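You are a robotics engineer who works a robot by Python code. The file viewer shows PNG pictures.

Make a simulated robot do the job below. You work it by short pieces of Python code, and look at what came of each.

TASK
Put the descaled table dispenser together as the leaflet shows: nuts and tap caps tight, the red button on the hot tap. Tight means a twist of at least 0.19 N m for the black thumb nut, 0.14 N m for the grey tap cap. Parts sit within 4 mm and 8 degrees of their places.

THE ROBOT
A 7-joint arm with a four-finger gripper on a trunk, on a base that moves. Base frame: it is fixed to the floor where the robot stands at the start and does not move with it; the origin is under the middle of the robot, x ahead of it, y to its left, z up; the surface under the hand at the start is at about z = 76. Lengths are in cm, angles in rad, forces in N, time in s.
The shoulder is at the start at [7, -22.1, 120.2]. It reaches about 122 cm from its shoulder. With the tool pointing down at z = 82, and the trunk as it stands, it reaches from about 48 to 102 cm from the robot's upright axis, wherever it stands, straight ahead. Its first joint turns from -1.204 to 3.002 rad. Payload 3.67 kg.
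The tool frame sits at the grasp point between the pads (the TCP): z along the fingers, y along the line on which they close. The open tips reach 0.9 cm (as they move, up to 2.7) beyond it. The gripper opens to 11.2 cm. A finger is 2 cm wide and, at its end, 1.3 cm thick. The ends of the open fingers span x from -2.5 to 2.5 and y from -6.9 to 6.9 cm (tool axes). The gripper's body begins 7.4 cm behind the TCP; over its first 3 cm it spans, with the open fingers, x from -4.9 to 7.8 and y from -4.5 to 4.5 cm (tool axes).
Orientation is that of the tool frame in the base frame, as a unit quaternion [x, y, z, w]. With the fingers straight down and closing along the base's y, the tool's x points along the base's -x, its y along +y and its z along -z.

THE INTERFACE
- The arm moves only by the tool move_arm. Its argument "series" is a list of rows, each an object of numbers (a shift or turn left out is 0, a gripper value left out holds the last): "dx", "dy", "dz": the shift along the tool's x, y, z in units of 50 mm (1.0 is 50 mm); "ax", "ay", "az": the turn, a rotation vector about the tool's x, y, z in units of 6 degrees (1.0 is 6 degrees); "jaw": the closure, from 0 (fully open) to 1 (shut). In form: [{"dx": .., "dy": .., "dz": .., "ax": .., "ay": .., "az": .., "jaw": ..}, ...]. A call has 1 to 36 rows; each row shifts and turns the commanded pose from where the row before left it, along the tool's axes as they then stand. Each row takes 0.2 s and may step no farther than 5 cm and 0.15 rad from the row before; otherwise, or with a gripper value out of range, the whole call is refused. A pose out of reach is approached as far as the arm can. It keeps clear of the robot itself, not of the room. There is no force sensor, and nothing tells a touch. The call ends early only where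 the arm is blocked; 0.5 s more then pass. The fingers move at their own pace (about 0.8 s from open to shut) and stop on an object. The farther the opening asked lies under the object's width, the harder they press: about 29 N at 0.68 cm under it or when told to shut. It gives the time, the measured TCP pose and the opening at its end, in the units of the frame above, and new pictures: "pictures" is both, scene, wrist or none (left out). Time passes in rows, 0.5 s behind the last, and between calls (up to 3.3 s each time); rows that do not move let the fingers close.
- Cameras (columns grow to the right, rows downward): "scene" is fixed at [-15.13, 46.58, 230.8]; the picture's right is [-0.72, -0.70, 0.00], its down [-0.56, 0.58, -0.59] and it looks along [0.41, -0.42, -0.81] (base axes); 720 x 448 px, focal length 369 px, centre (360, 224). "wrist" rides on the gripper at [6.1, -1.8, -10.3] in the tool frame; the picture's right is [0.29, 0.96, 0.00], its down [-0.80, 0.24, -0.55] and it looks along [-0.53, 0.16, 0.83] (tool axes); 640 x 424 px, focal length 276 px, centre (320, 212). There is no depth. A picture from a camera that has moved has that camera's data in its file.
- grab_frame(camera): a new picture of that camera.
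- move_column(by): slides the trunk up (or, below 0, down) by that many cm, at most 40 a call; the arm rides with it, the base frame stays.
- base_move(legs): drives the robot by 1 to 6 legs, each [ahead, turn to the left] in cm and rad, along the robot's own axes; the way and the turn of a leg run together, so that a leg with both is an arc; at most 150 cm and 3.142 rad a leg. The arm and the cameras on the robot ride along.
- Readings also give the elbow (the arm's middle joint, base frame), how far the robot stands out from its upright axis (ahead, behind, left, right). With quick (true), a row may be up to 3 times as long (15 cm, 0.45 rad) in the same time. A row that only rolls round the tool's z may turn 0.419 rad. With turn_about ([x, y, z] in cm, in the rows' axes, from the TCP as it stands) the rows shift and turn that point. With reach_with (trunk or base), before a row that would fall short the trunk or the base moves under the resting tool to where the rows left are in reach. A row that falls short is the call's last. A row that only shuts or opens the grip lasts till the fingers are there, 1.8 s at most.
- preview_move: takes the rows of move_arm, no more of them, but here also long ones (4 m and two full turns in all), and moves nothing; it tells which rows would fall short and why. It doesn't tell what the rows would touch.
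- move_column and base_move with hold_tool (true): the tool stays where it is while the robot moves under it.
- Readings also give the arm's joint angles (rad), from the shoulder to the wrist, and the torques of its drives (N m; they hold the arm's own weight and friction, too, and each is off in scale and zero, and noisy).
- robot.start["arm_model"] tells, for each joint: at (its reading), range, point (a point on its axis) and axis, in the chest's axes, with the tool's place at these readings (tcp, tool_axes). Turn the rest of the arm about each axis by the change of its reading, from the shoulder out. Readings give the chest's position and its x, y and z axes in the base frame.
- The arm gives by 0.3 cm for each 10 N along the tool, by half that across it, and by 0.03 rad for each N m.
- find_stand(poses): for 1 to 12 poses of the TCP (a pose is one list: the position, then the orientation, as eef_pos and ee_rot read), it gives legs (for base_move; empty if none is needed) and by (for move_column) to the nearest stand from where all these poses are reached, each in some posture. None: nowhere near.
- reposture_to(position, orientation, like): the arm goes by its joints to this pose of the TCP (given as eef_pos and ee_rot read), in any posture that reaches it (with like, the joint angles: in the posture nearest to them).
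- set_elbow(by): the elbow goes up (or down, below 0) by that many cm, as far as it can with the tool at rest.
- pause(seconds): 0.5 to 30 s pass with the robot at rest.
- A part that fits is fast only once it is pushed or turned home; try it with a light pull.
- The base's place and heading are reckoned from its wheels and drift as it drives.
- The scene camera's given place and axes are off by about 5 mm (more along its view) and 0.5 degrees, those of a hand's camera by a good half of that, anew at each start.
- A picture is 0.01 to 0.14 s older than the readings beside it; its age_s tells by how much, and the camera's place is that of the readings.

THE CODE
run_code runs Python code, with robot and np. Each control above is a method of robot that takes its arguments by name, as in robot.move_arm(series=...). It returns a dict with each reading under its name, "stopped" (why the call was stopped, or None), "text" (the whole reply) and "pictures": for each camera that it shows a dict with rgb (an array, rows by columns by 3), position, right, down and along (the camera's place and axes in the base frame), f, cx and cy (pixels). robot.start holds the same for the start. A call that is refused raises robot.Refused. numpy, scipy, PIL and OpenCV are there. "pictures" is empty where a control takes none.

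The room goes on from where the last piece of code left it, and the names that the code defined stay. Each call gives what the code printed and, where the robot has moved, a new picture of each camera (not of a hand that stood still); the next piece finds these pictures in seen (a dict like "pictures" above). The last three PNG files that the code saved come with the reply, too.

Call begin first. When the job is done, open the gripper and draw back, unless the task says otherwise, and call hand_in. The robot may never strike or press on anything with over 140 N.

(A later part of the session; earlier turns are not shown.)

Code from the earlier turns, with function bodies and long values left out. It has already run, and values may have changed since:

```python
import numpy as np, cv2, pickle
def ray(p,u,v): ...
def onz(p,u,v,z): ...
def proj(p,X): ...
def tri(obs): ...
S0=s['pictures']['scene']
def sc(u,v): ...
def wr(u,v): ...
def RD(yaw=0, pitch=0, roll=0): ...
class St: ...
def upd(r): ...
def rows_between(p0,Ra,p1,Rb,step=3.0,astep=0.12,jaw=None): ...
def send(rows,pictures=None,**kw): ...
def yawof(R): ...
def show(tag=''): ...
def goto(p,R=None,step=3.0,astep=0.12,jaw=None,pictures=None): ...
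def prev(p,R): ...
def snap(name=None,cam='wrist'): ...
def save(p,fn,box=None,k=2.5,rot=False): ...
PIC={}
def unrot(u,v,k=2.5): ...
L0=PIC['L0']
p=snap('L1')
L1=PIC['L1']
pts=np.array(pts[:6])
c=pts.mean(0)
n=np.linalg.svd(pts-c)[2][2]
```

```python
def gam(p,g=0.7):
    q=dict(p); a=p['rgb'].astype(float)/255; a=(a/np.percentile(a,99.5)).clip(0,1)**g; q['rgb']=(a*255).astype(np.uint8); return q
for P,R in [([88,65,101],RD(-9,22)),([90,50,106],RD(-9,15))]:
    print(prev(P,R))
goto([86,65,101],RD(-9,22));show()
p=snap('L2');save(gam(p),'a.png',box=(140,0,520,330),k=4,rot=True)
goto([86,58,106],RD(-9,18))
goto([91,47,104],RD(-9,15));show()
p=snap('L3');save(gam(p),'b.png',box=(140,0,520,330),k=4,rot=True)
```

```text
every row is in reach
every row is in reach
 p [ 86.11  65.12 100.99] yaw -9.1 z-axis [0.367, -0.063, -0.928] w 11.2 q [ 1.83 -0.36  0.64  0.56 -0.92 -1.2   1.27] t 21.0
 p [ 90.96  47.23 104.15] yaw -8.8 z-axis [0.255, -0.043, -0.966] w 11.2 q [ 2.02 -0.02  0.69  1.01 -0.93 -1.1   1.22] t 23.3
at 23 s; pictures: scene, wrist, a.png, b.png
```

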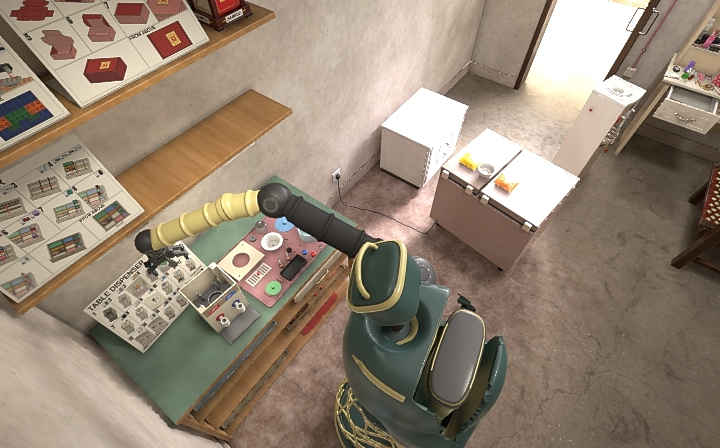

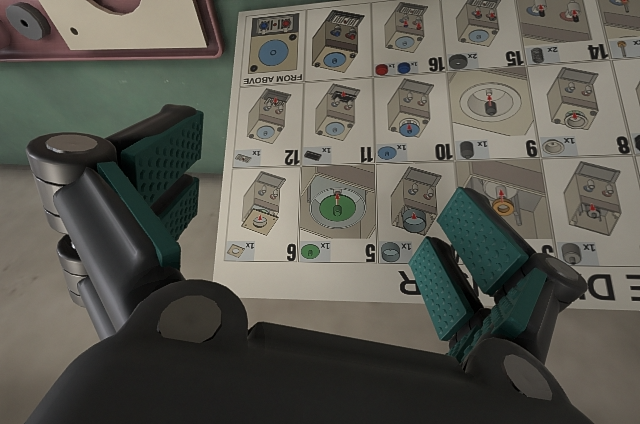

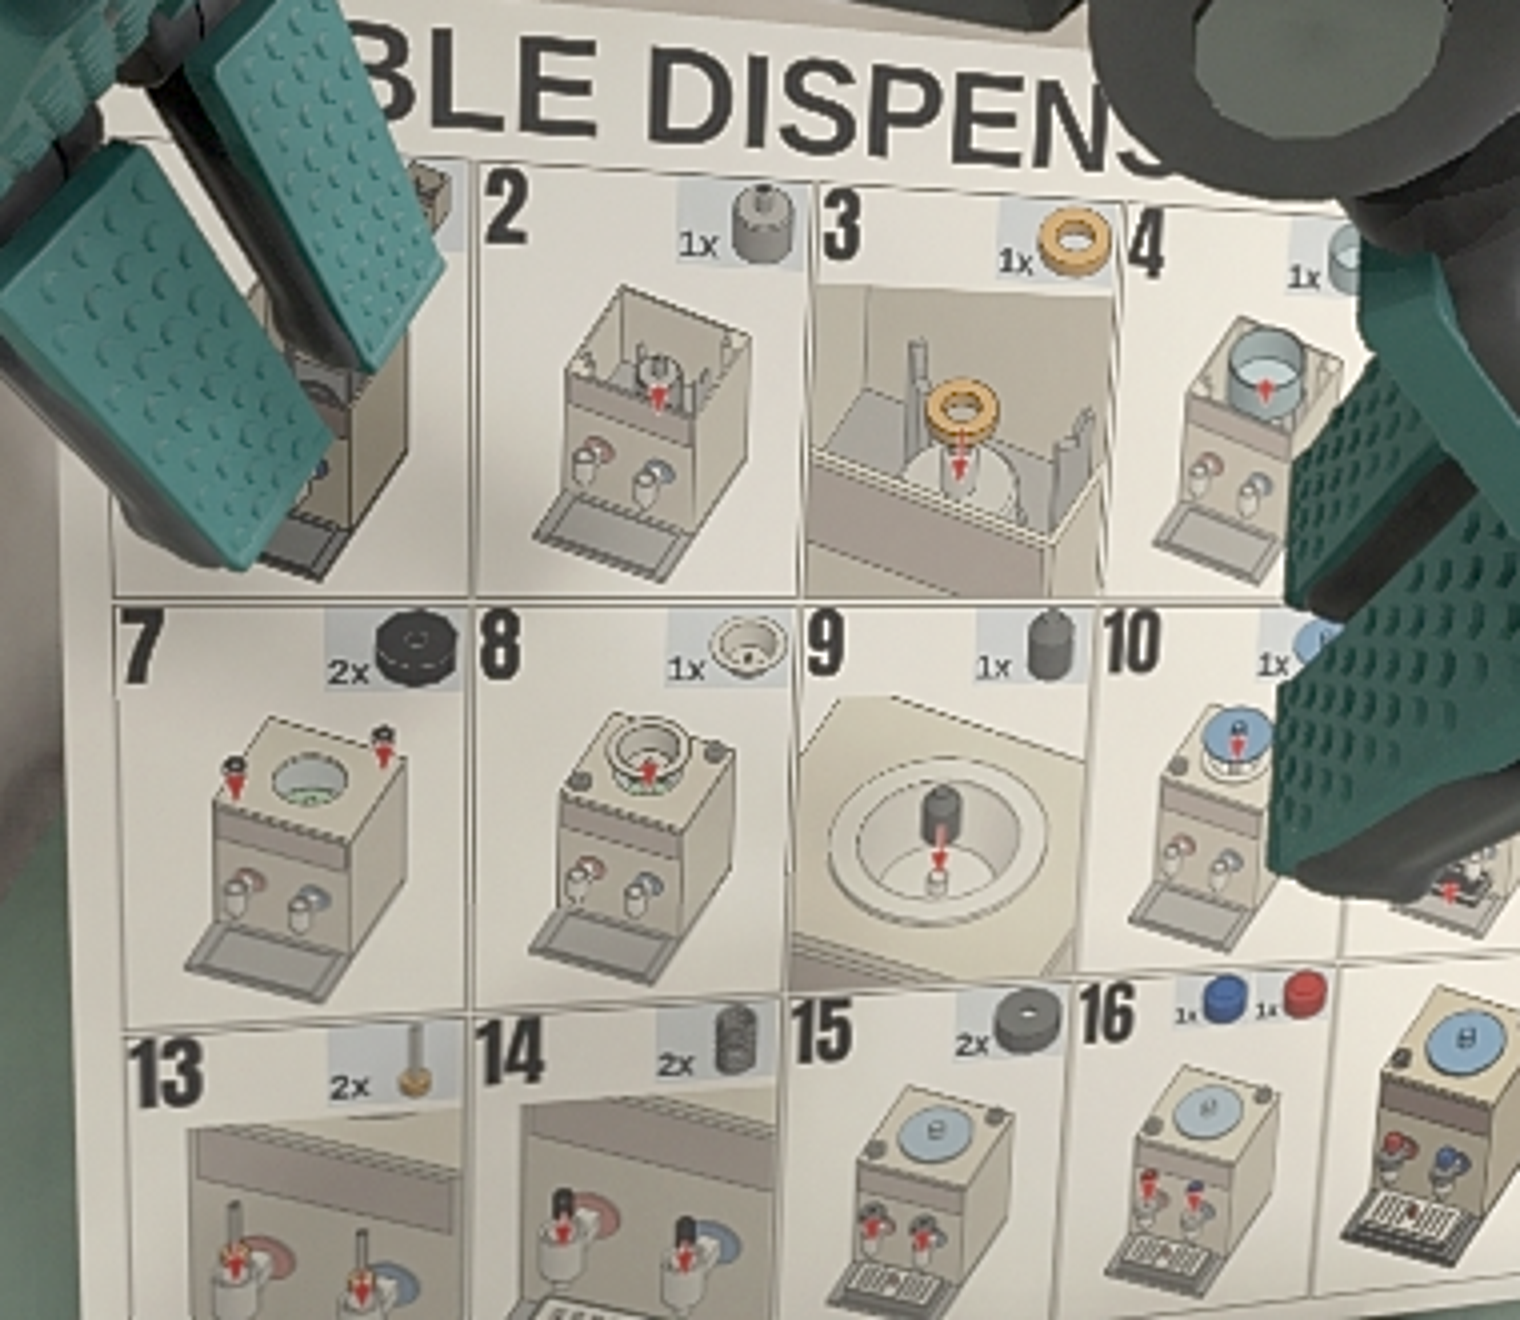

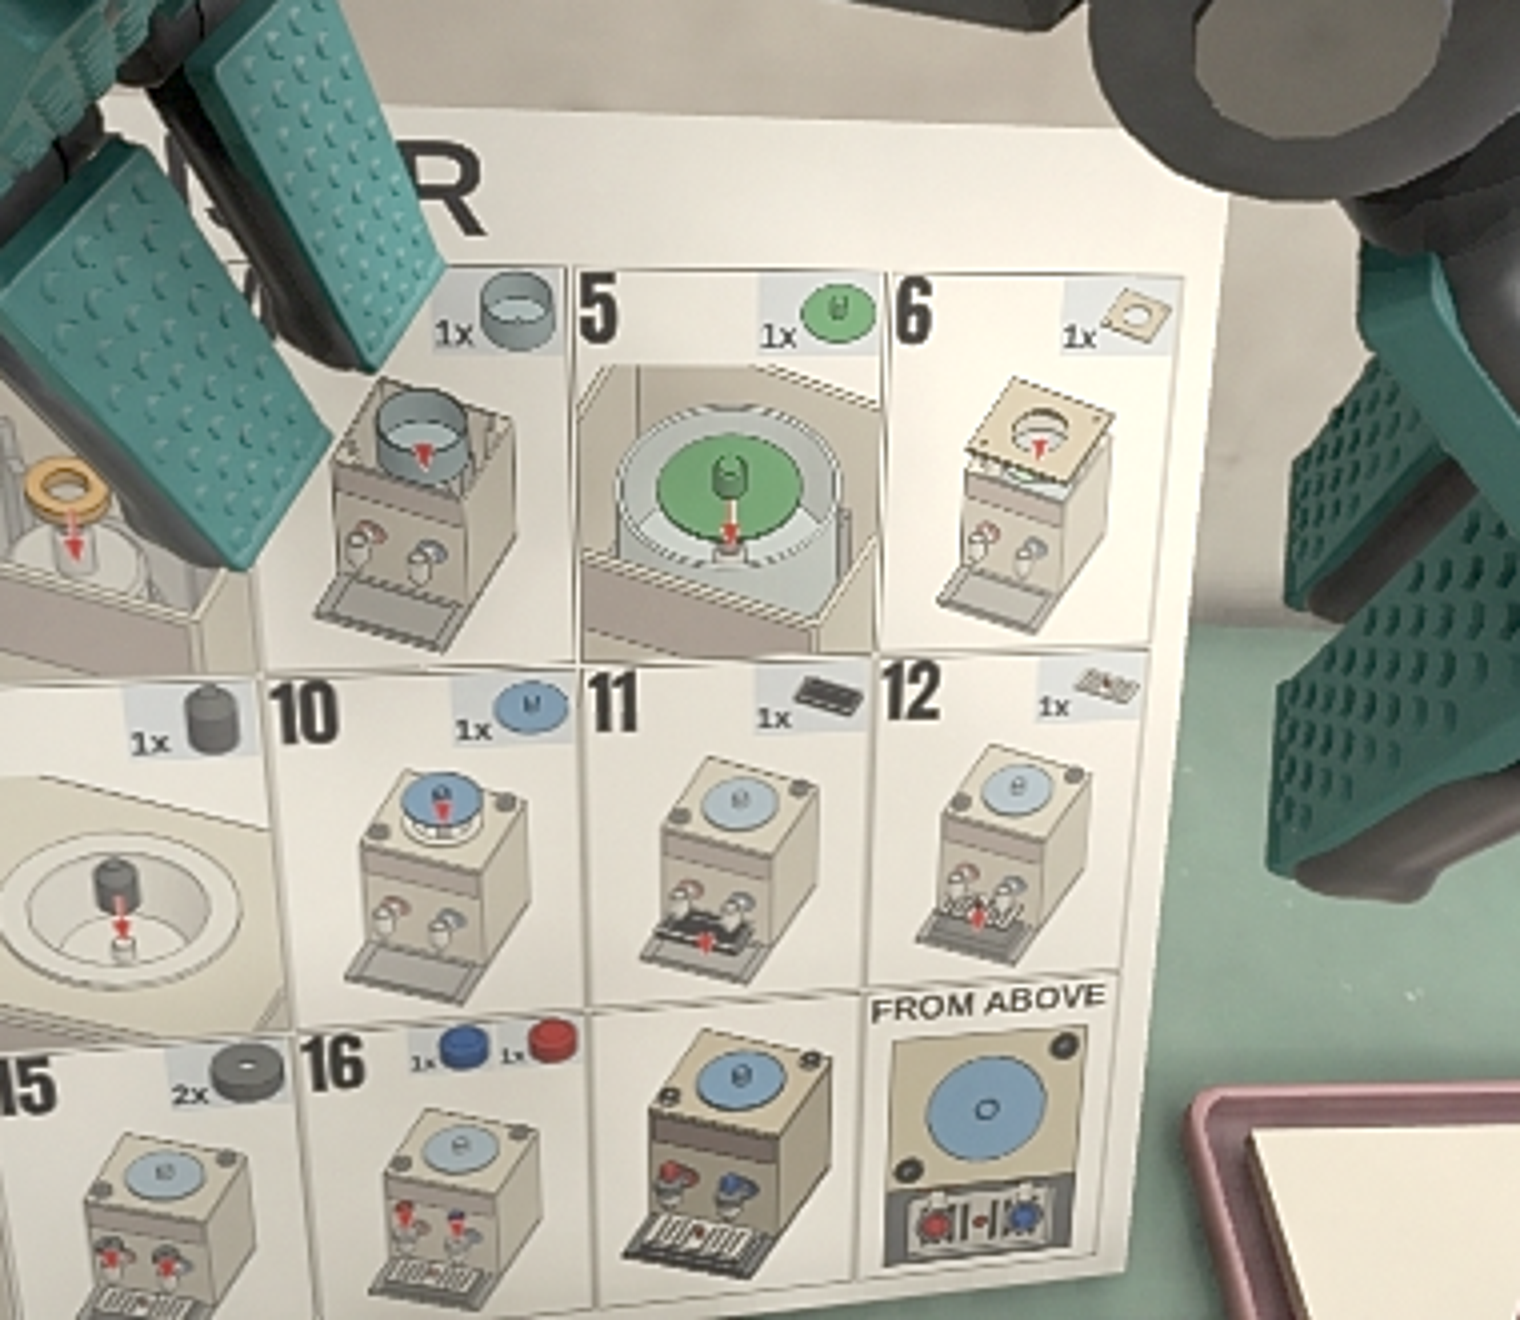

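```python
goto([84,60,107],RD(-9,18))
goto([81,67,100],RD(-9,18))
goto([78,67,89],RD(-9,15));show()
p=snap('L4');save(gam(p),'a.png',box=(140,0,520,330),k=4,rot=True)
goto([78,65,106],RD(-9,15));show()
```

```text
p [78.25 66.95 88.97] yaw -9.1 z-axis [0.259, -0.038, -0.965] w 11.2 q [ 1.78 -0.37  0.66  0.73 -0.92 -1.09  1.4 ] t 27.3
 p [ 77.86  65.08 106.2 ] yaw -8.9 z-axis [0.25, -0.035, -0.968] w 11.2 q [ 2.01 -0.29  0.76  0.85 -0.86 -1.21  1.37] t 29.0
at 29 s; pictures: scene, wrist, a.png
```

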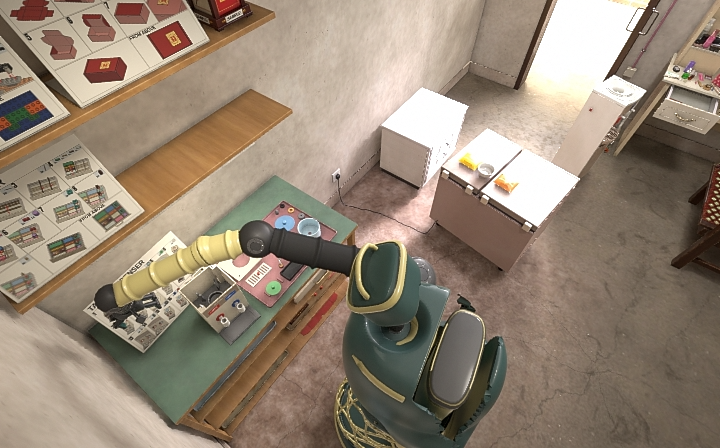

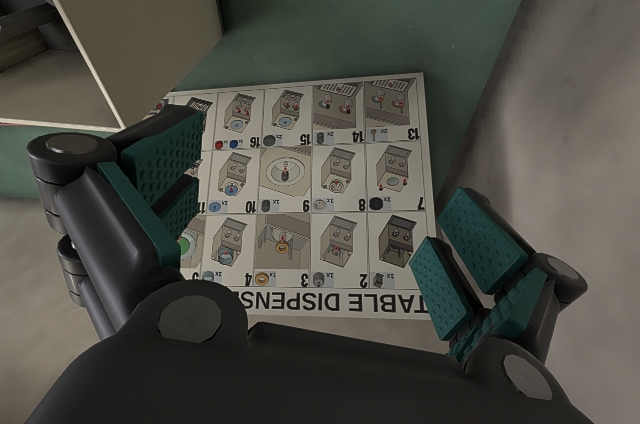

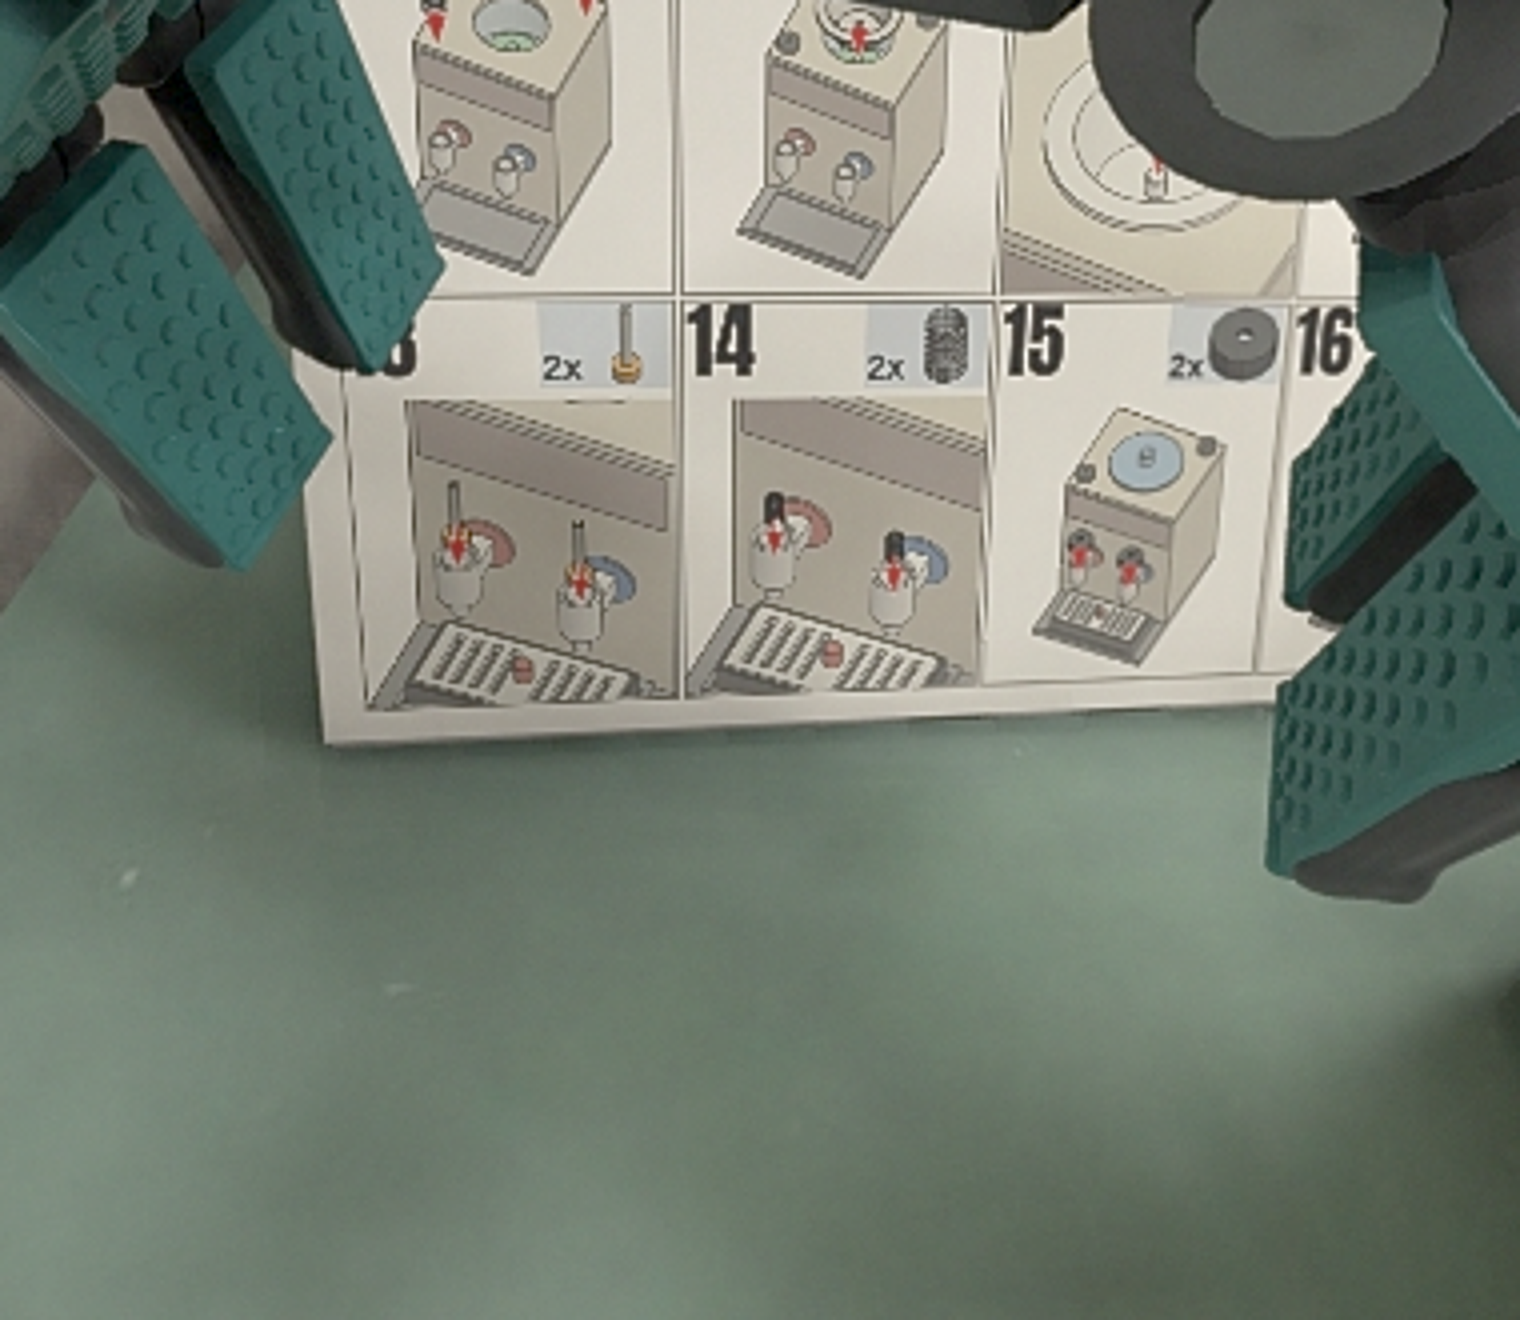

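```python
views=[('D0',[73,42,108],RD(8,0)),('D1',[63,41,108],RD(8,0)),('D2',[78,41,107],RD(8,-15)),('D3',[72,38,107],RD(70,-5)),('D4',[72,44,107],RD(-55,-5))]
for n,P,R in views:
    goto(P,R);show(n);snap(n)
save(gam(PIC['D0']),'a.png');save(gam(PIC['D1']),'b.png');save(gam(PIC['D2']),'c.png')
```

```text
D0 p [ 73.2   41.88 107.95] yaw 8.1 z-axis [0.01, 0.001, -1.0] w 11.2 q [ 2.19  0.18  0.84  1.5  -0.85 -1.13  1.1 ] t 31.1
D1 p [ 62.98  41.08 108.12] yaw 8.0 z-axis [-0.006, -0.002, -1.0] w 11.2 q [ 2.29  0.19  0.85  1.74 -0.84 -1.04  1.26] t 33.0
D2 p [ 77.83  41.24 106.9 ] yaw 8.0 z-axis [-0.26, -0.034, -0.965] w 11.2 q [ 2.04  0.18  0.88  1.22 -0.68 -1.41  0.89] t 34.7
D3 p [ 72.04  37.9  107.07] yaw 69.9 z-axis [-0.025, -0.083, -0.996] w 11.2 q [ 2.1   0.3   0.99  1.56 -1.02 -1.3   0.12] t 37.2
D4 p [ 72.2   43.9  107.02] yaw -54.8 z-axis [-0.053, 0.07, -0.996] w 11.2 q [ 2.26  0.09  0.68  1.49 -0.56 -0.99  2.04] t 41.4
at 41 s; pictures: scene, wrist, a.png, b.png, c.png
```

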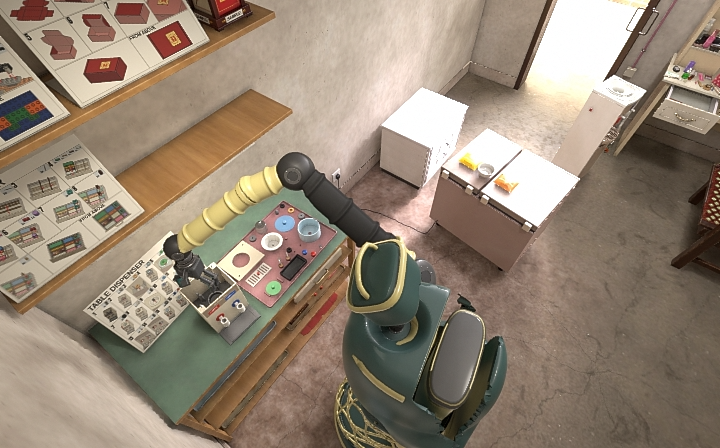

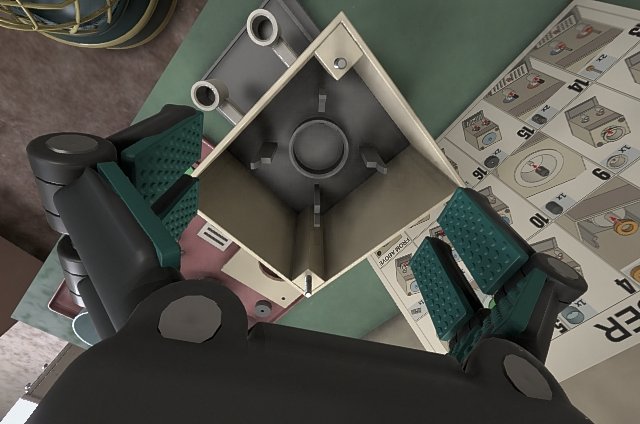

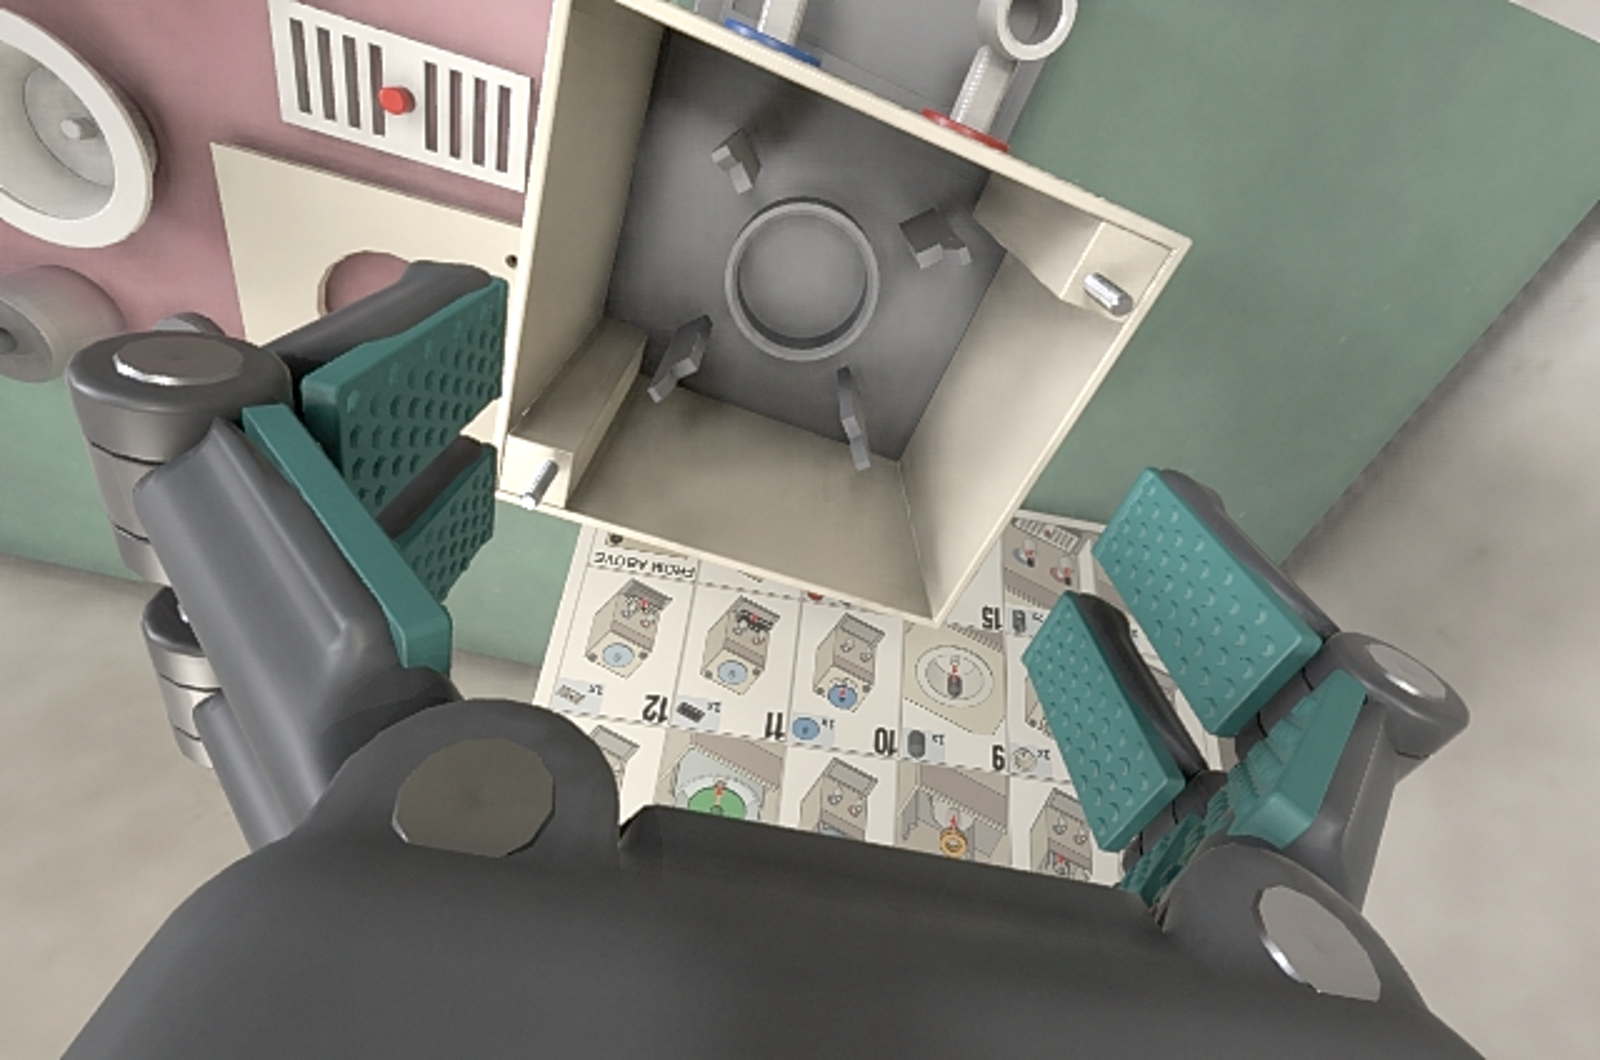

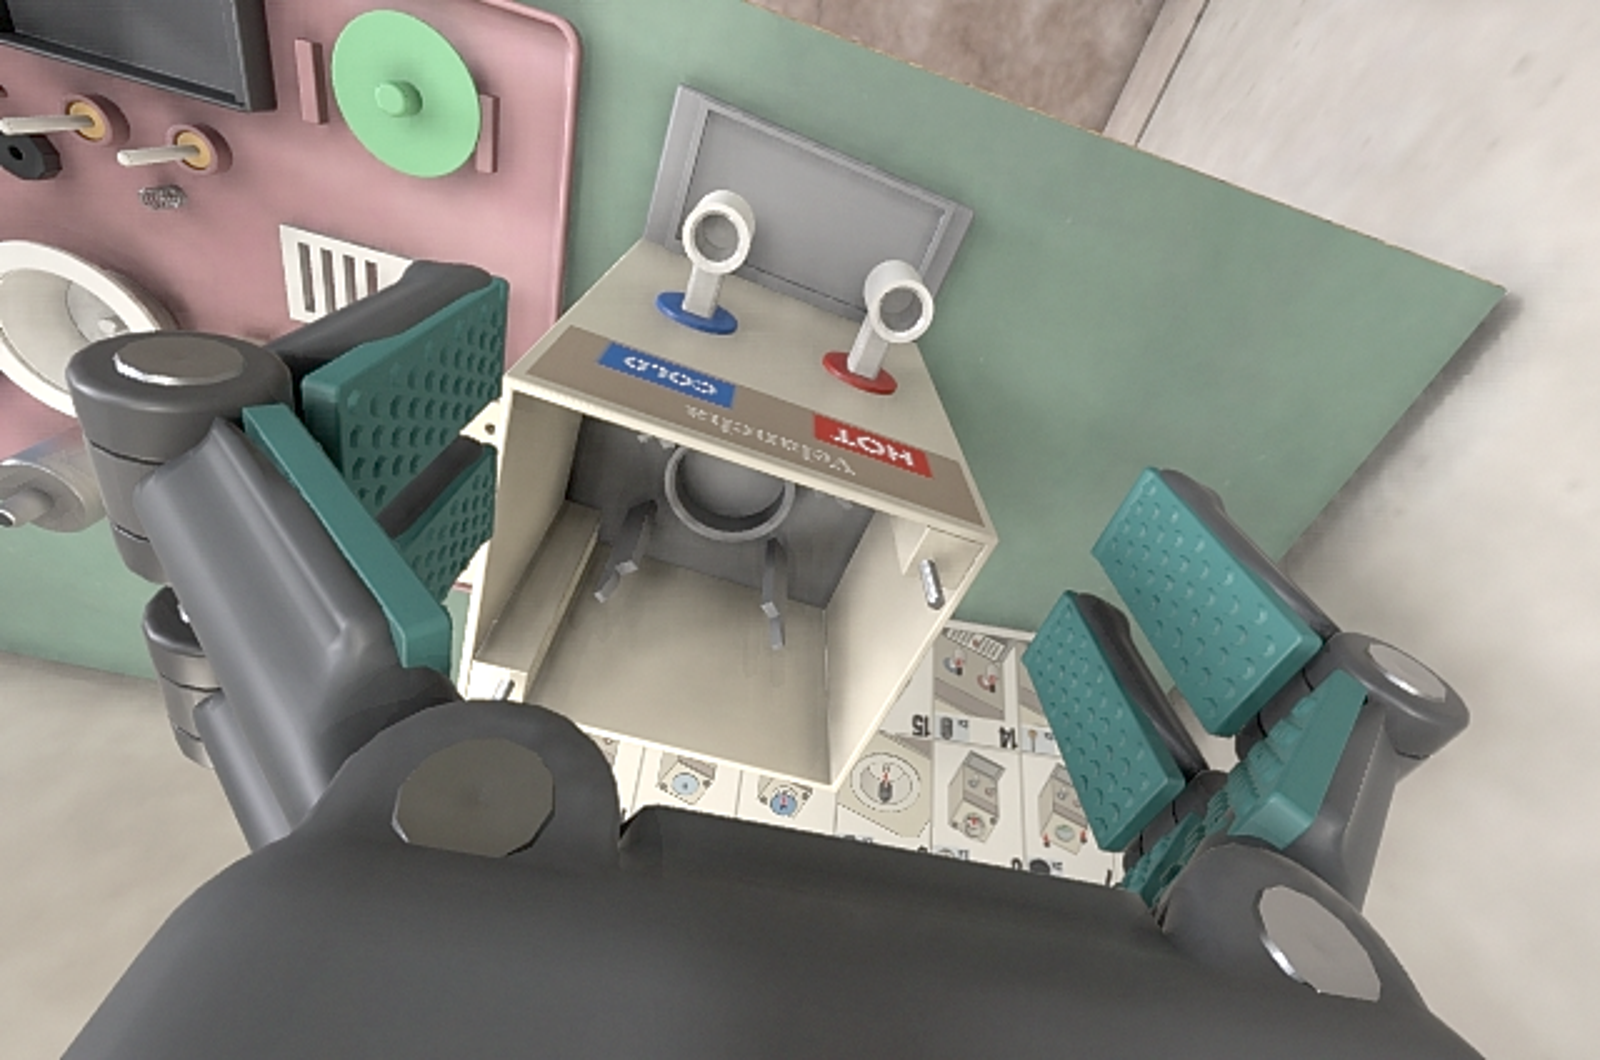

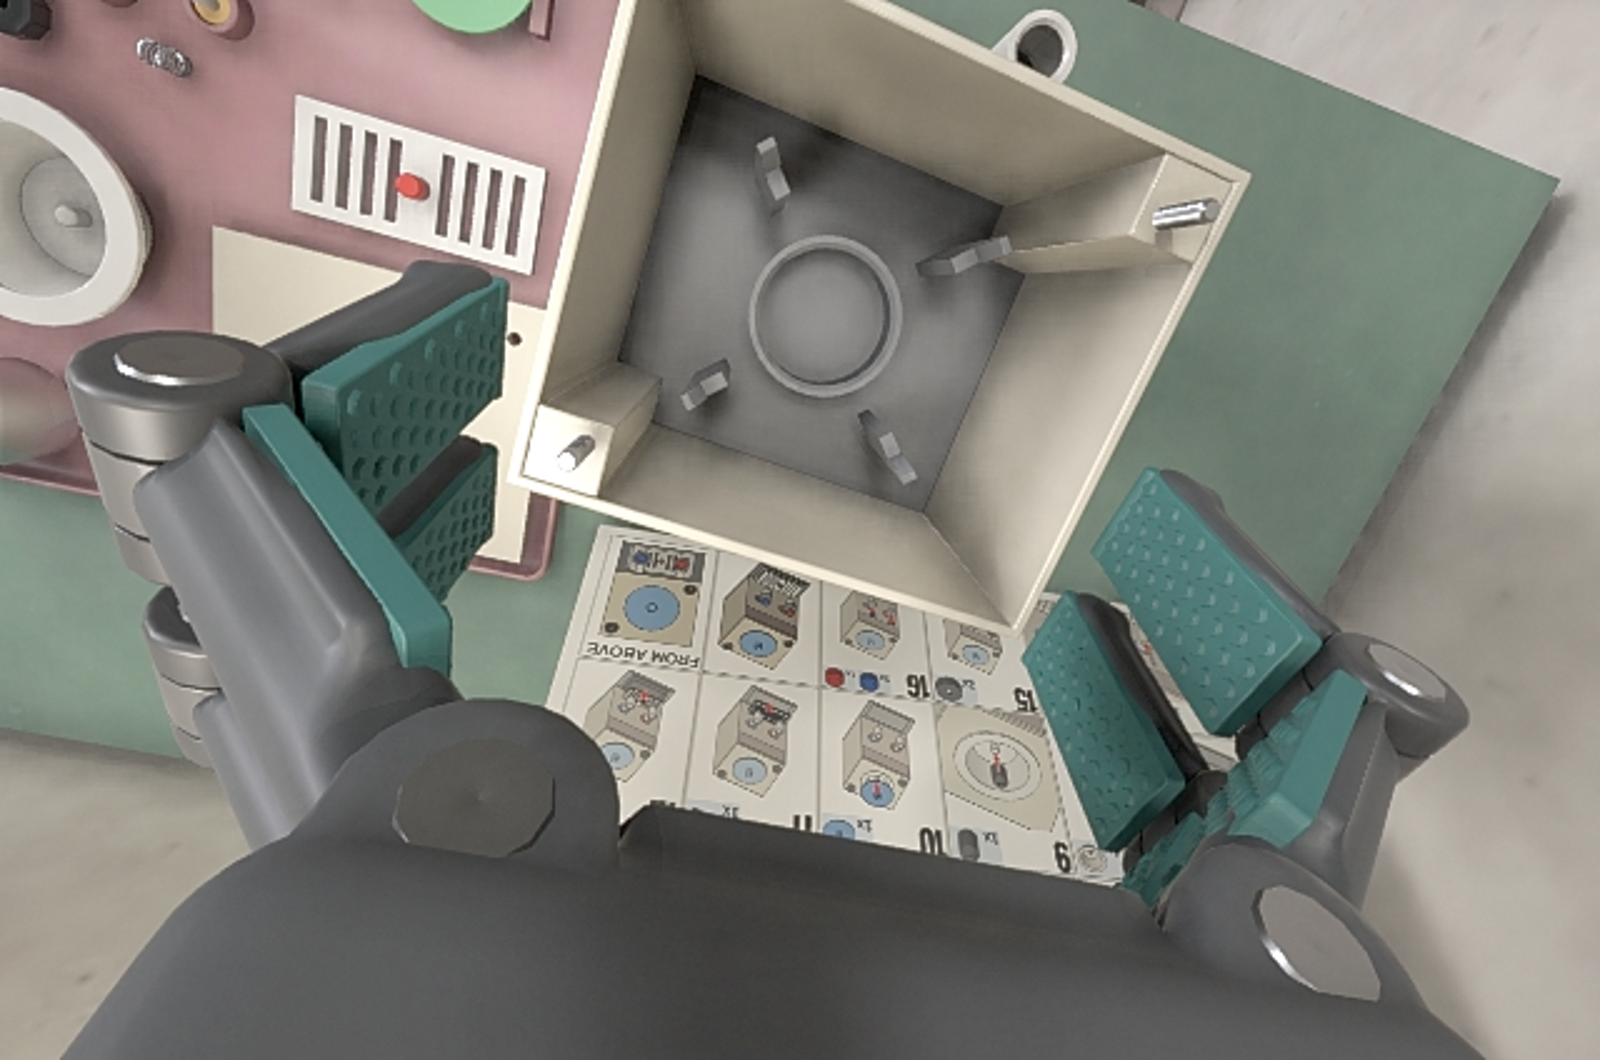

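```python
goto([72,30,108],RD(-9,0))
views=[('T0',[76,15,96],RD(-9,-10)),('T1',[66,13,94],RD(-9,-10)),('T2',[67,1,93],RD(-9,-10)),('T3',[69,-11,95],RD(-9,-10)),('T4',[83,-11,93],RD(-9,-10)),('T5',[81,1,96],RD(-9,-10))]
for n,P,R in views:
    goto(P,R);show(n);snap(n)
save(gam(PIC['T0'],.85),'a.png');save(gam(PIC['T1'],.85),'b.png');save(gam(PIC['T2'],.85),'c.png')
```

```text
T0 p [76.08 15.03 96.05] yaw -8.7 z-axis [-0.173, 0.031, -0.984] w 11.2 q [ 2.18  0.59  0.62  1.73 -0.89 -1.05  1.12] t 45.7
T1 p [65.98 12.96 93.93] yaw -9.2 z-axis [-0.174, 0.026, -0.984] w 11.2 q [ 2.27  0.62  0.54  2.   -0.98 -0.91  1.29] t 47.0
T2 p [66.95  1.07 92.91] yaw -8.8 z-axis [-0.172, 0.025, -0.985] w 11.2 q [ 2.36  0.82  0.39  2.04 -1.07 -0.96  1.16] t 48.5
T3 p [ 68.95 -11.05  95.04] yaw -9.0 z-axis [-0.172, 0.027, -0.985] w 11.2 q [ 2.55  1.01  0.23  2.   -1.11 -1.1   0.98] t 50.5
T4 p [ 83.1  -11.07  92.96] yaw -9.1 z-axis [-0.175, 0.03, -0.984] w 11.2 q [ 2.26  0.89  0.41  1.61 -0.96 -1.14  0.76] t 52.0
T5 p [80.93  0.96 96.02] yaw -9.1 z-axis [-0.173, 0.032, -0.984] w 11.2 q [ 2.25  0.74  0.48  1.68 -0.9  -1.1   0.92] t 53.6
at 54 s; pictures: scene, wrist, a.png, b.png, c.png
```

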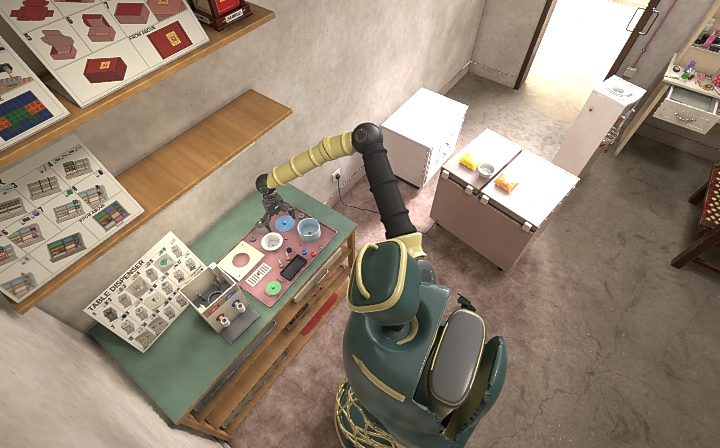

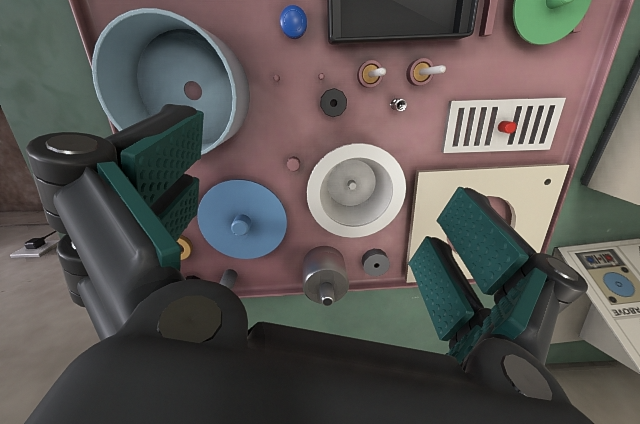

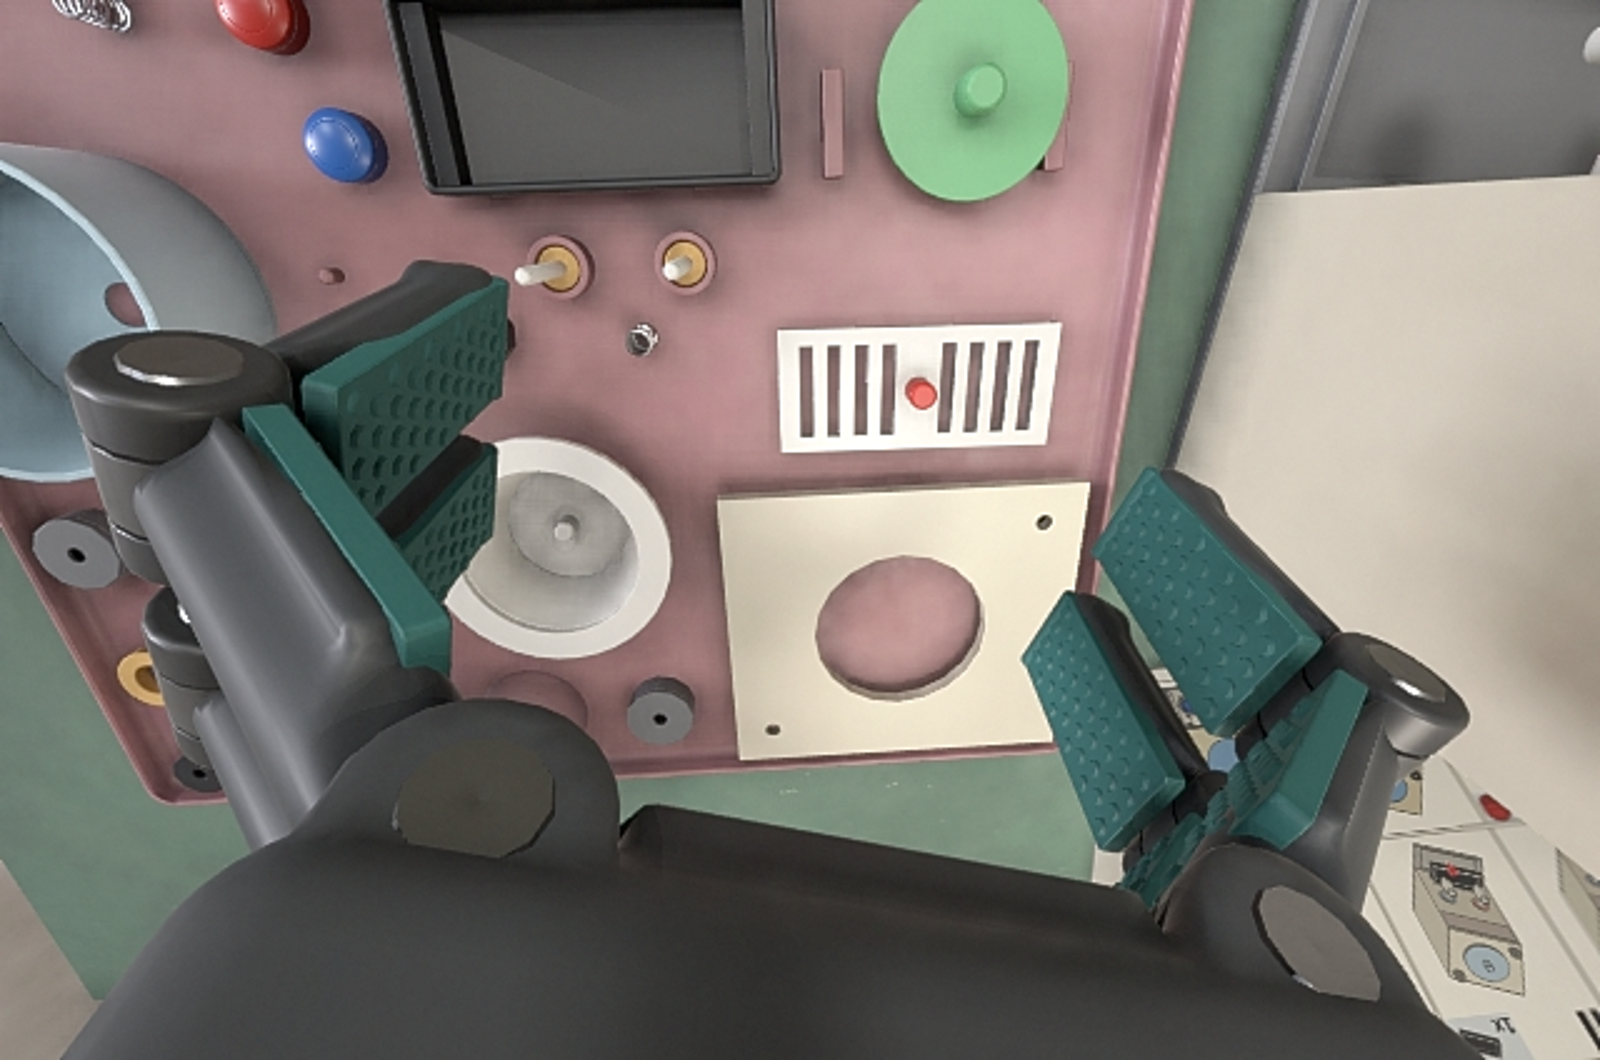

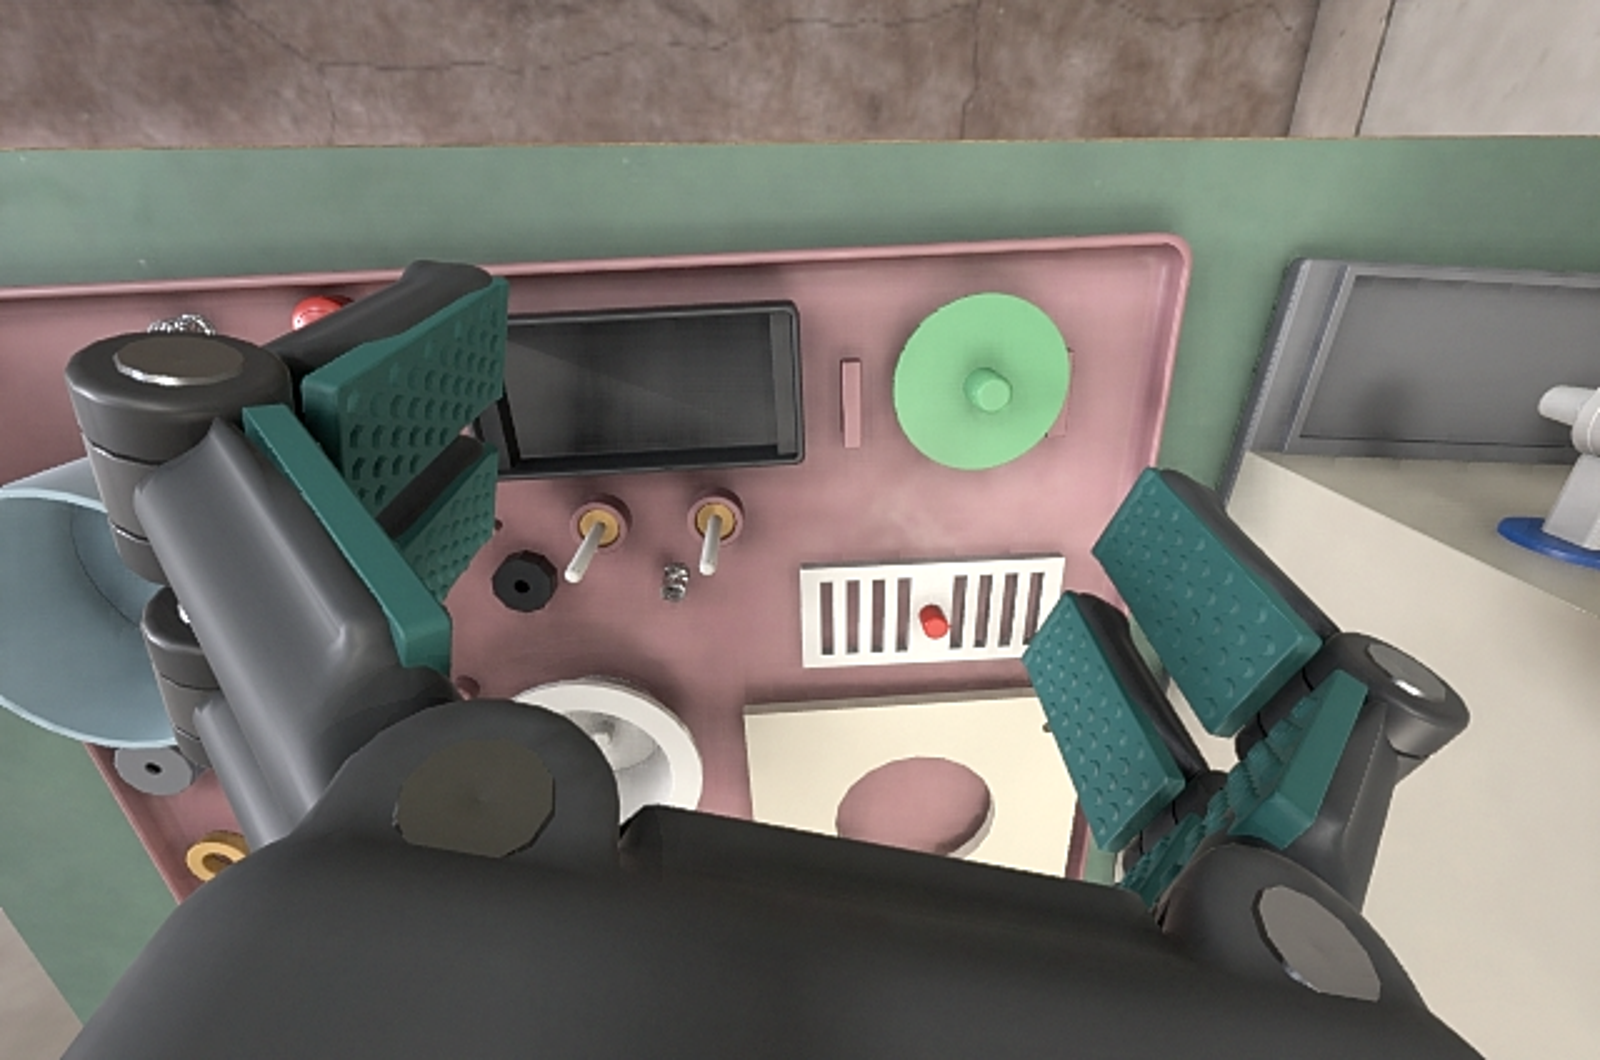

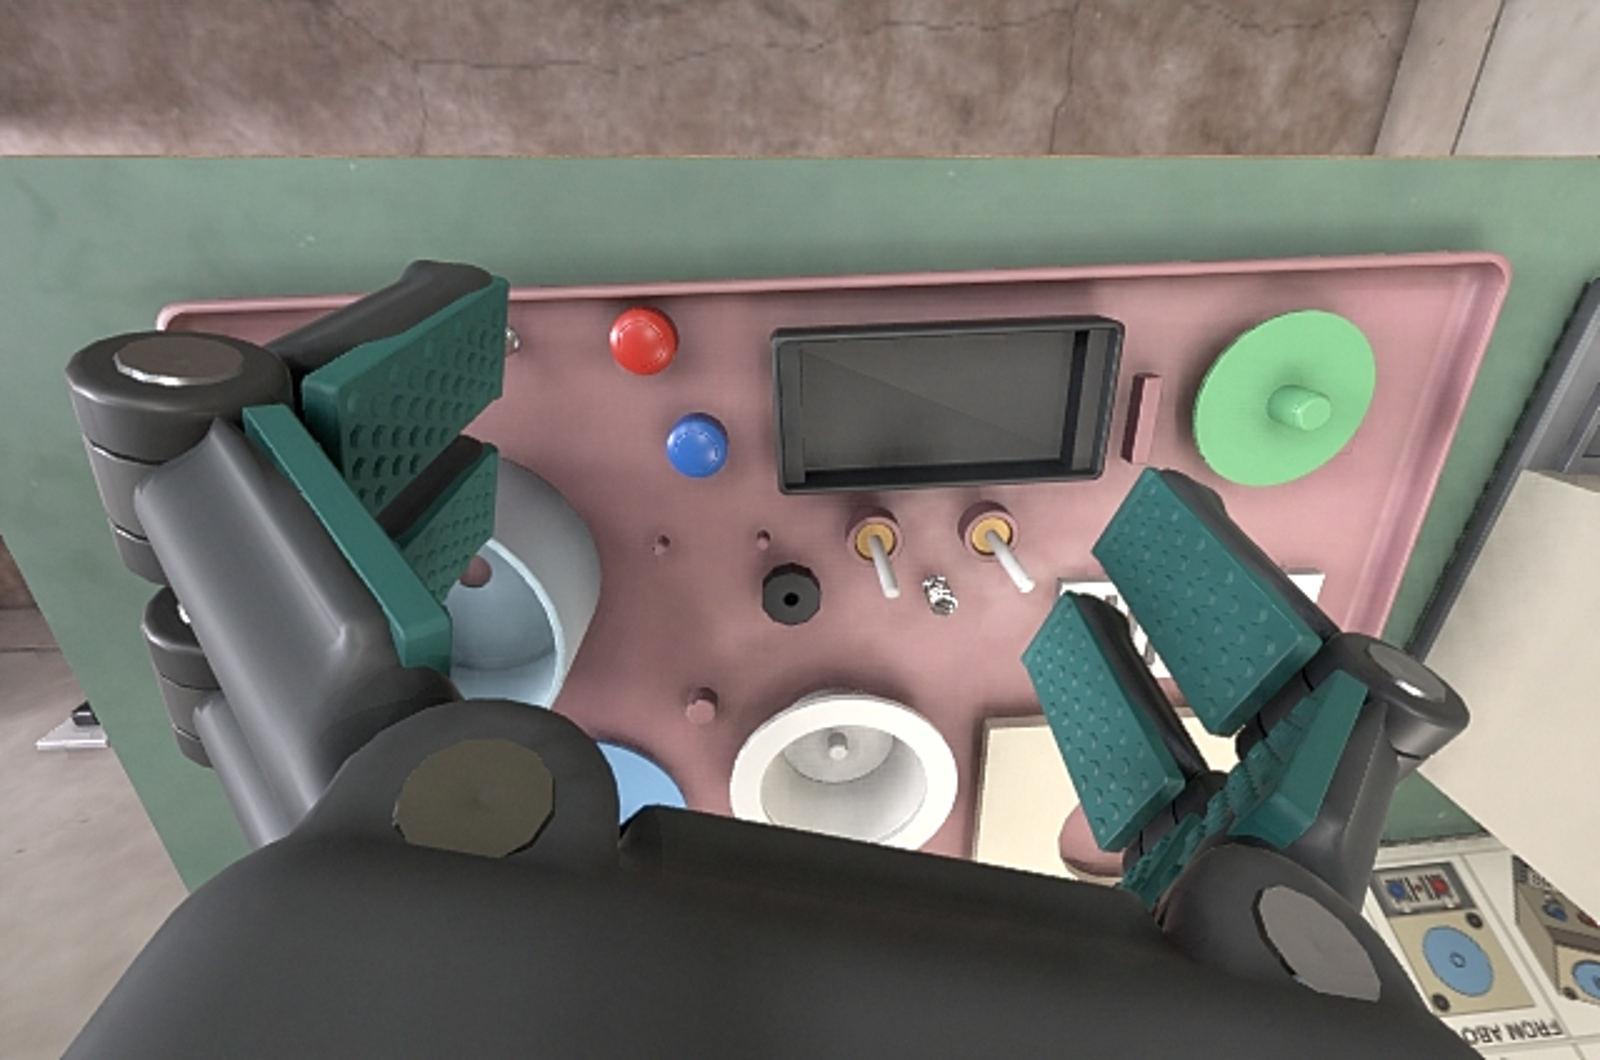

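```python
save(gam(PIC['T3'],.85),'a.png');save(gam(PIC['T4'],.85),'b.png');save(gam(PIC['T5'],.85),'c.png')
```

```text
at 54 s; pictures: a.png, b.png, c.png
```

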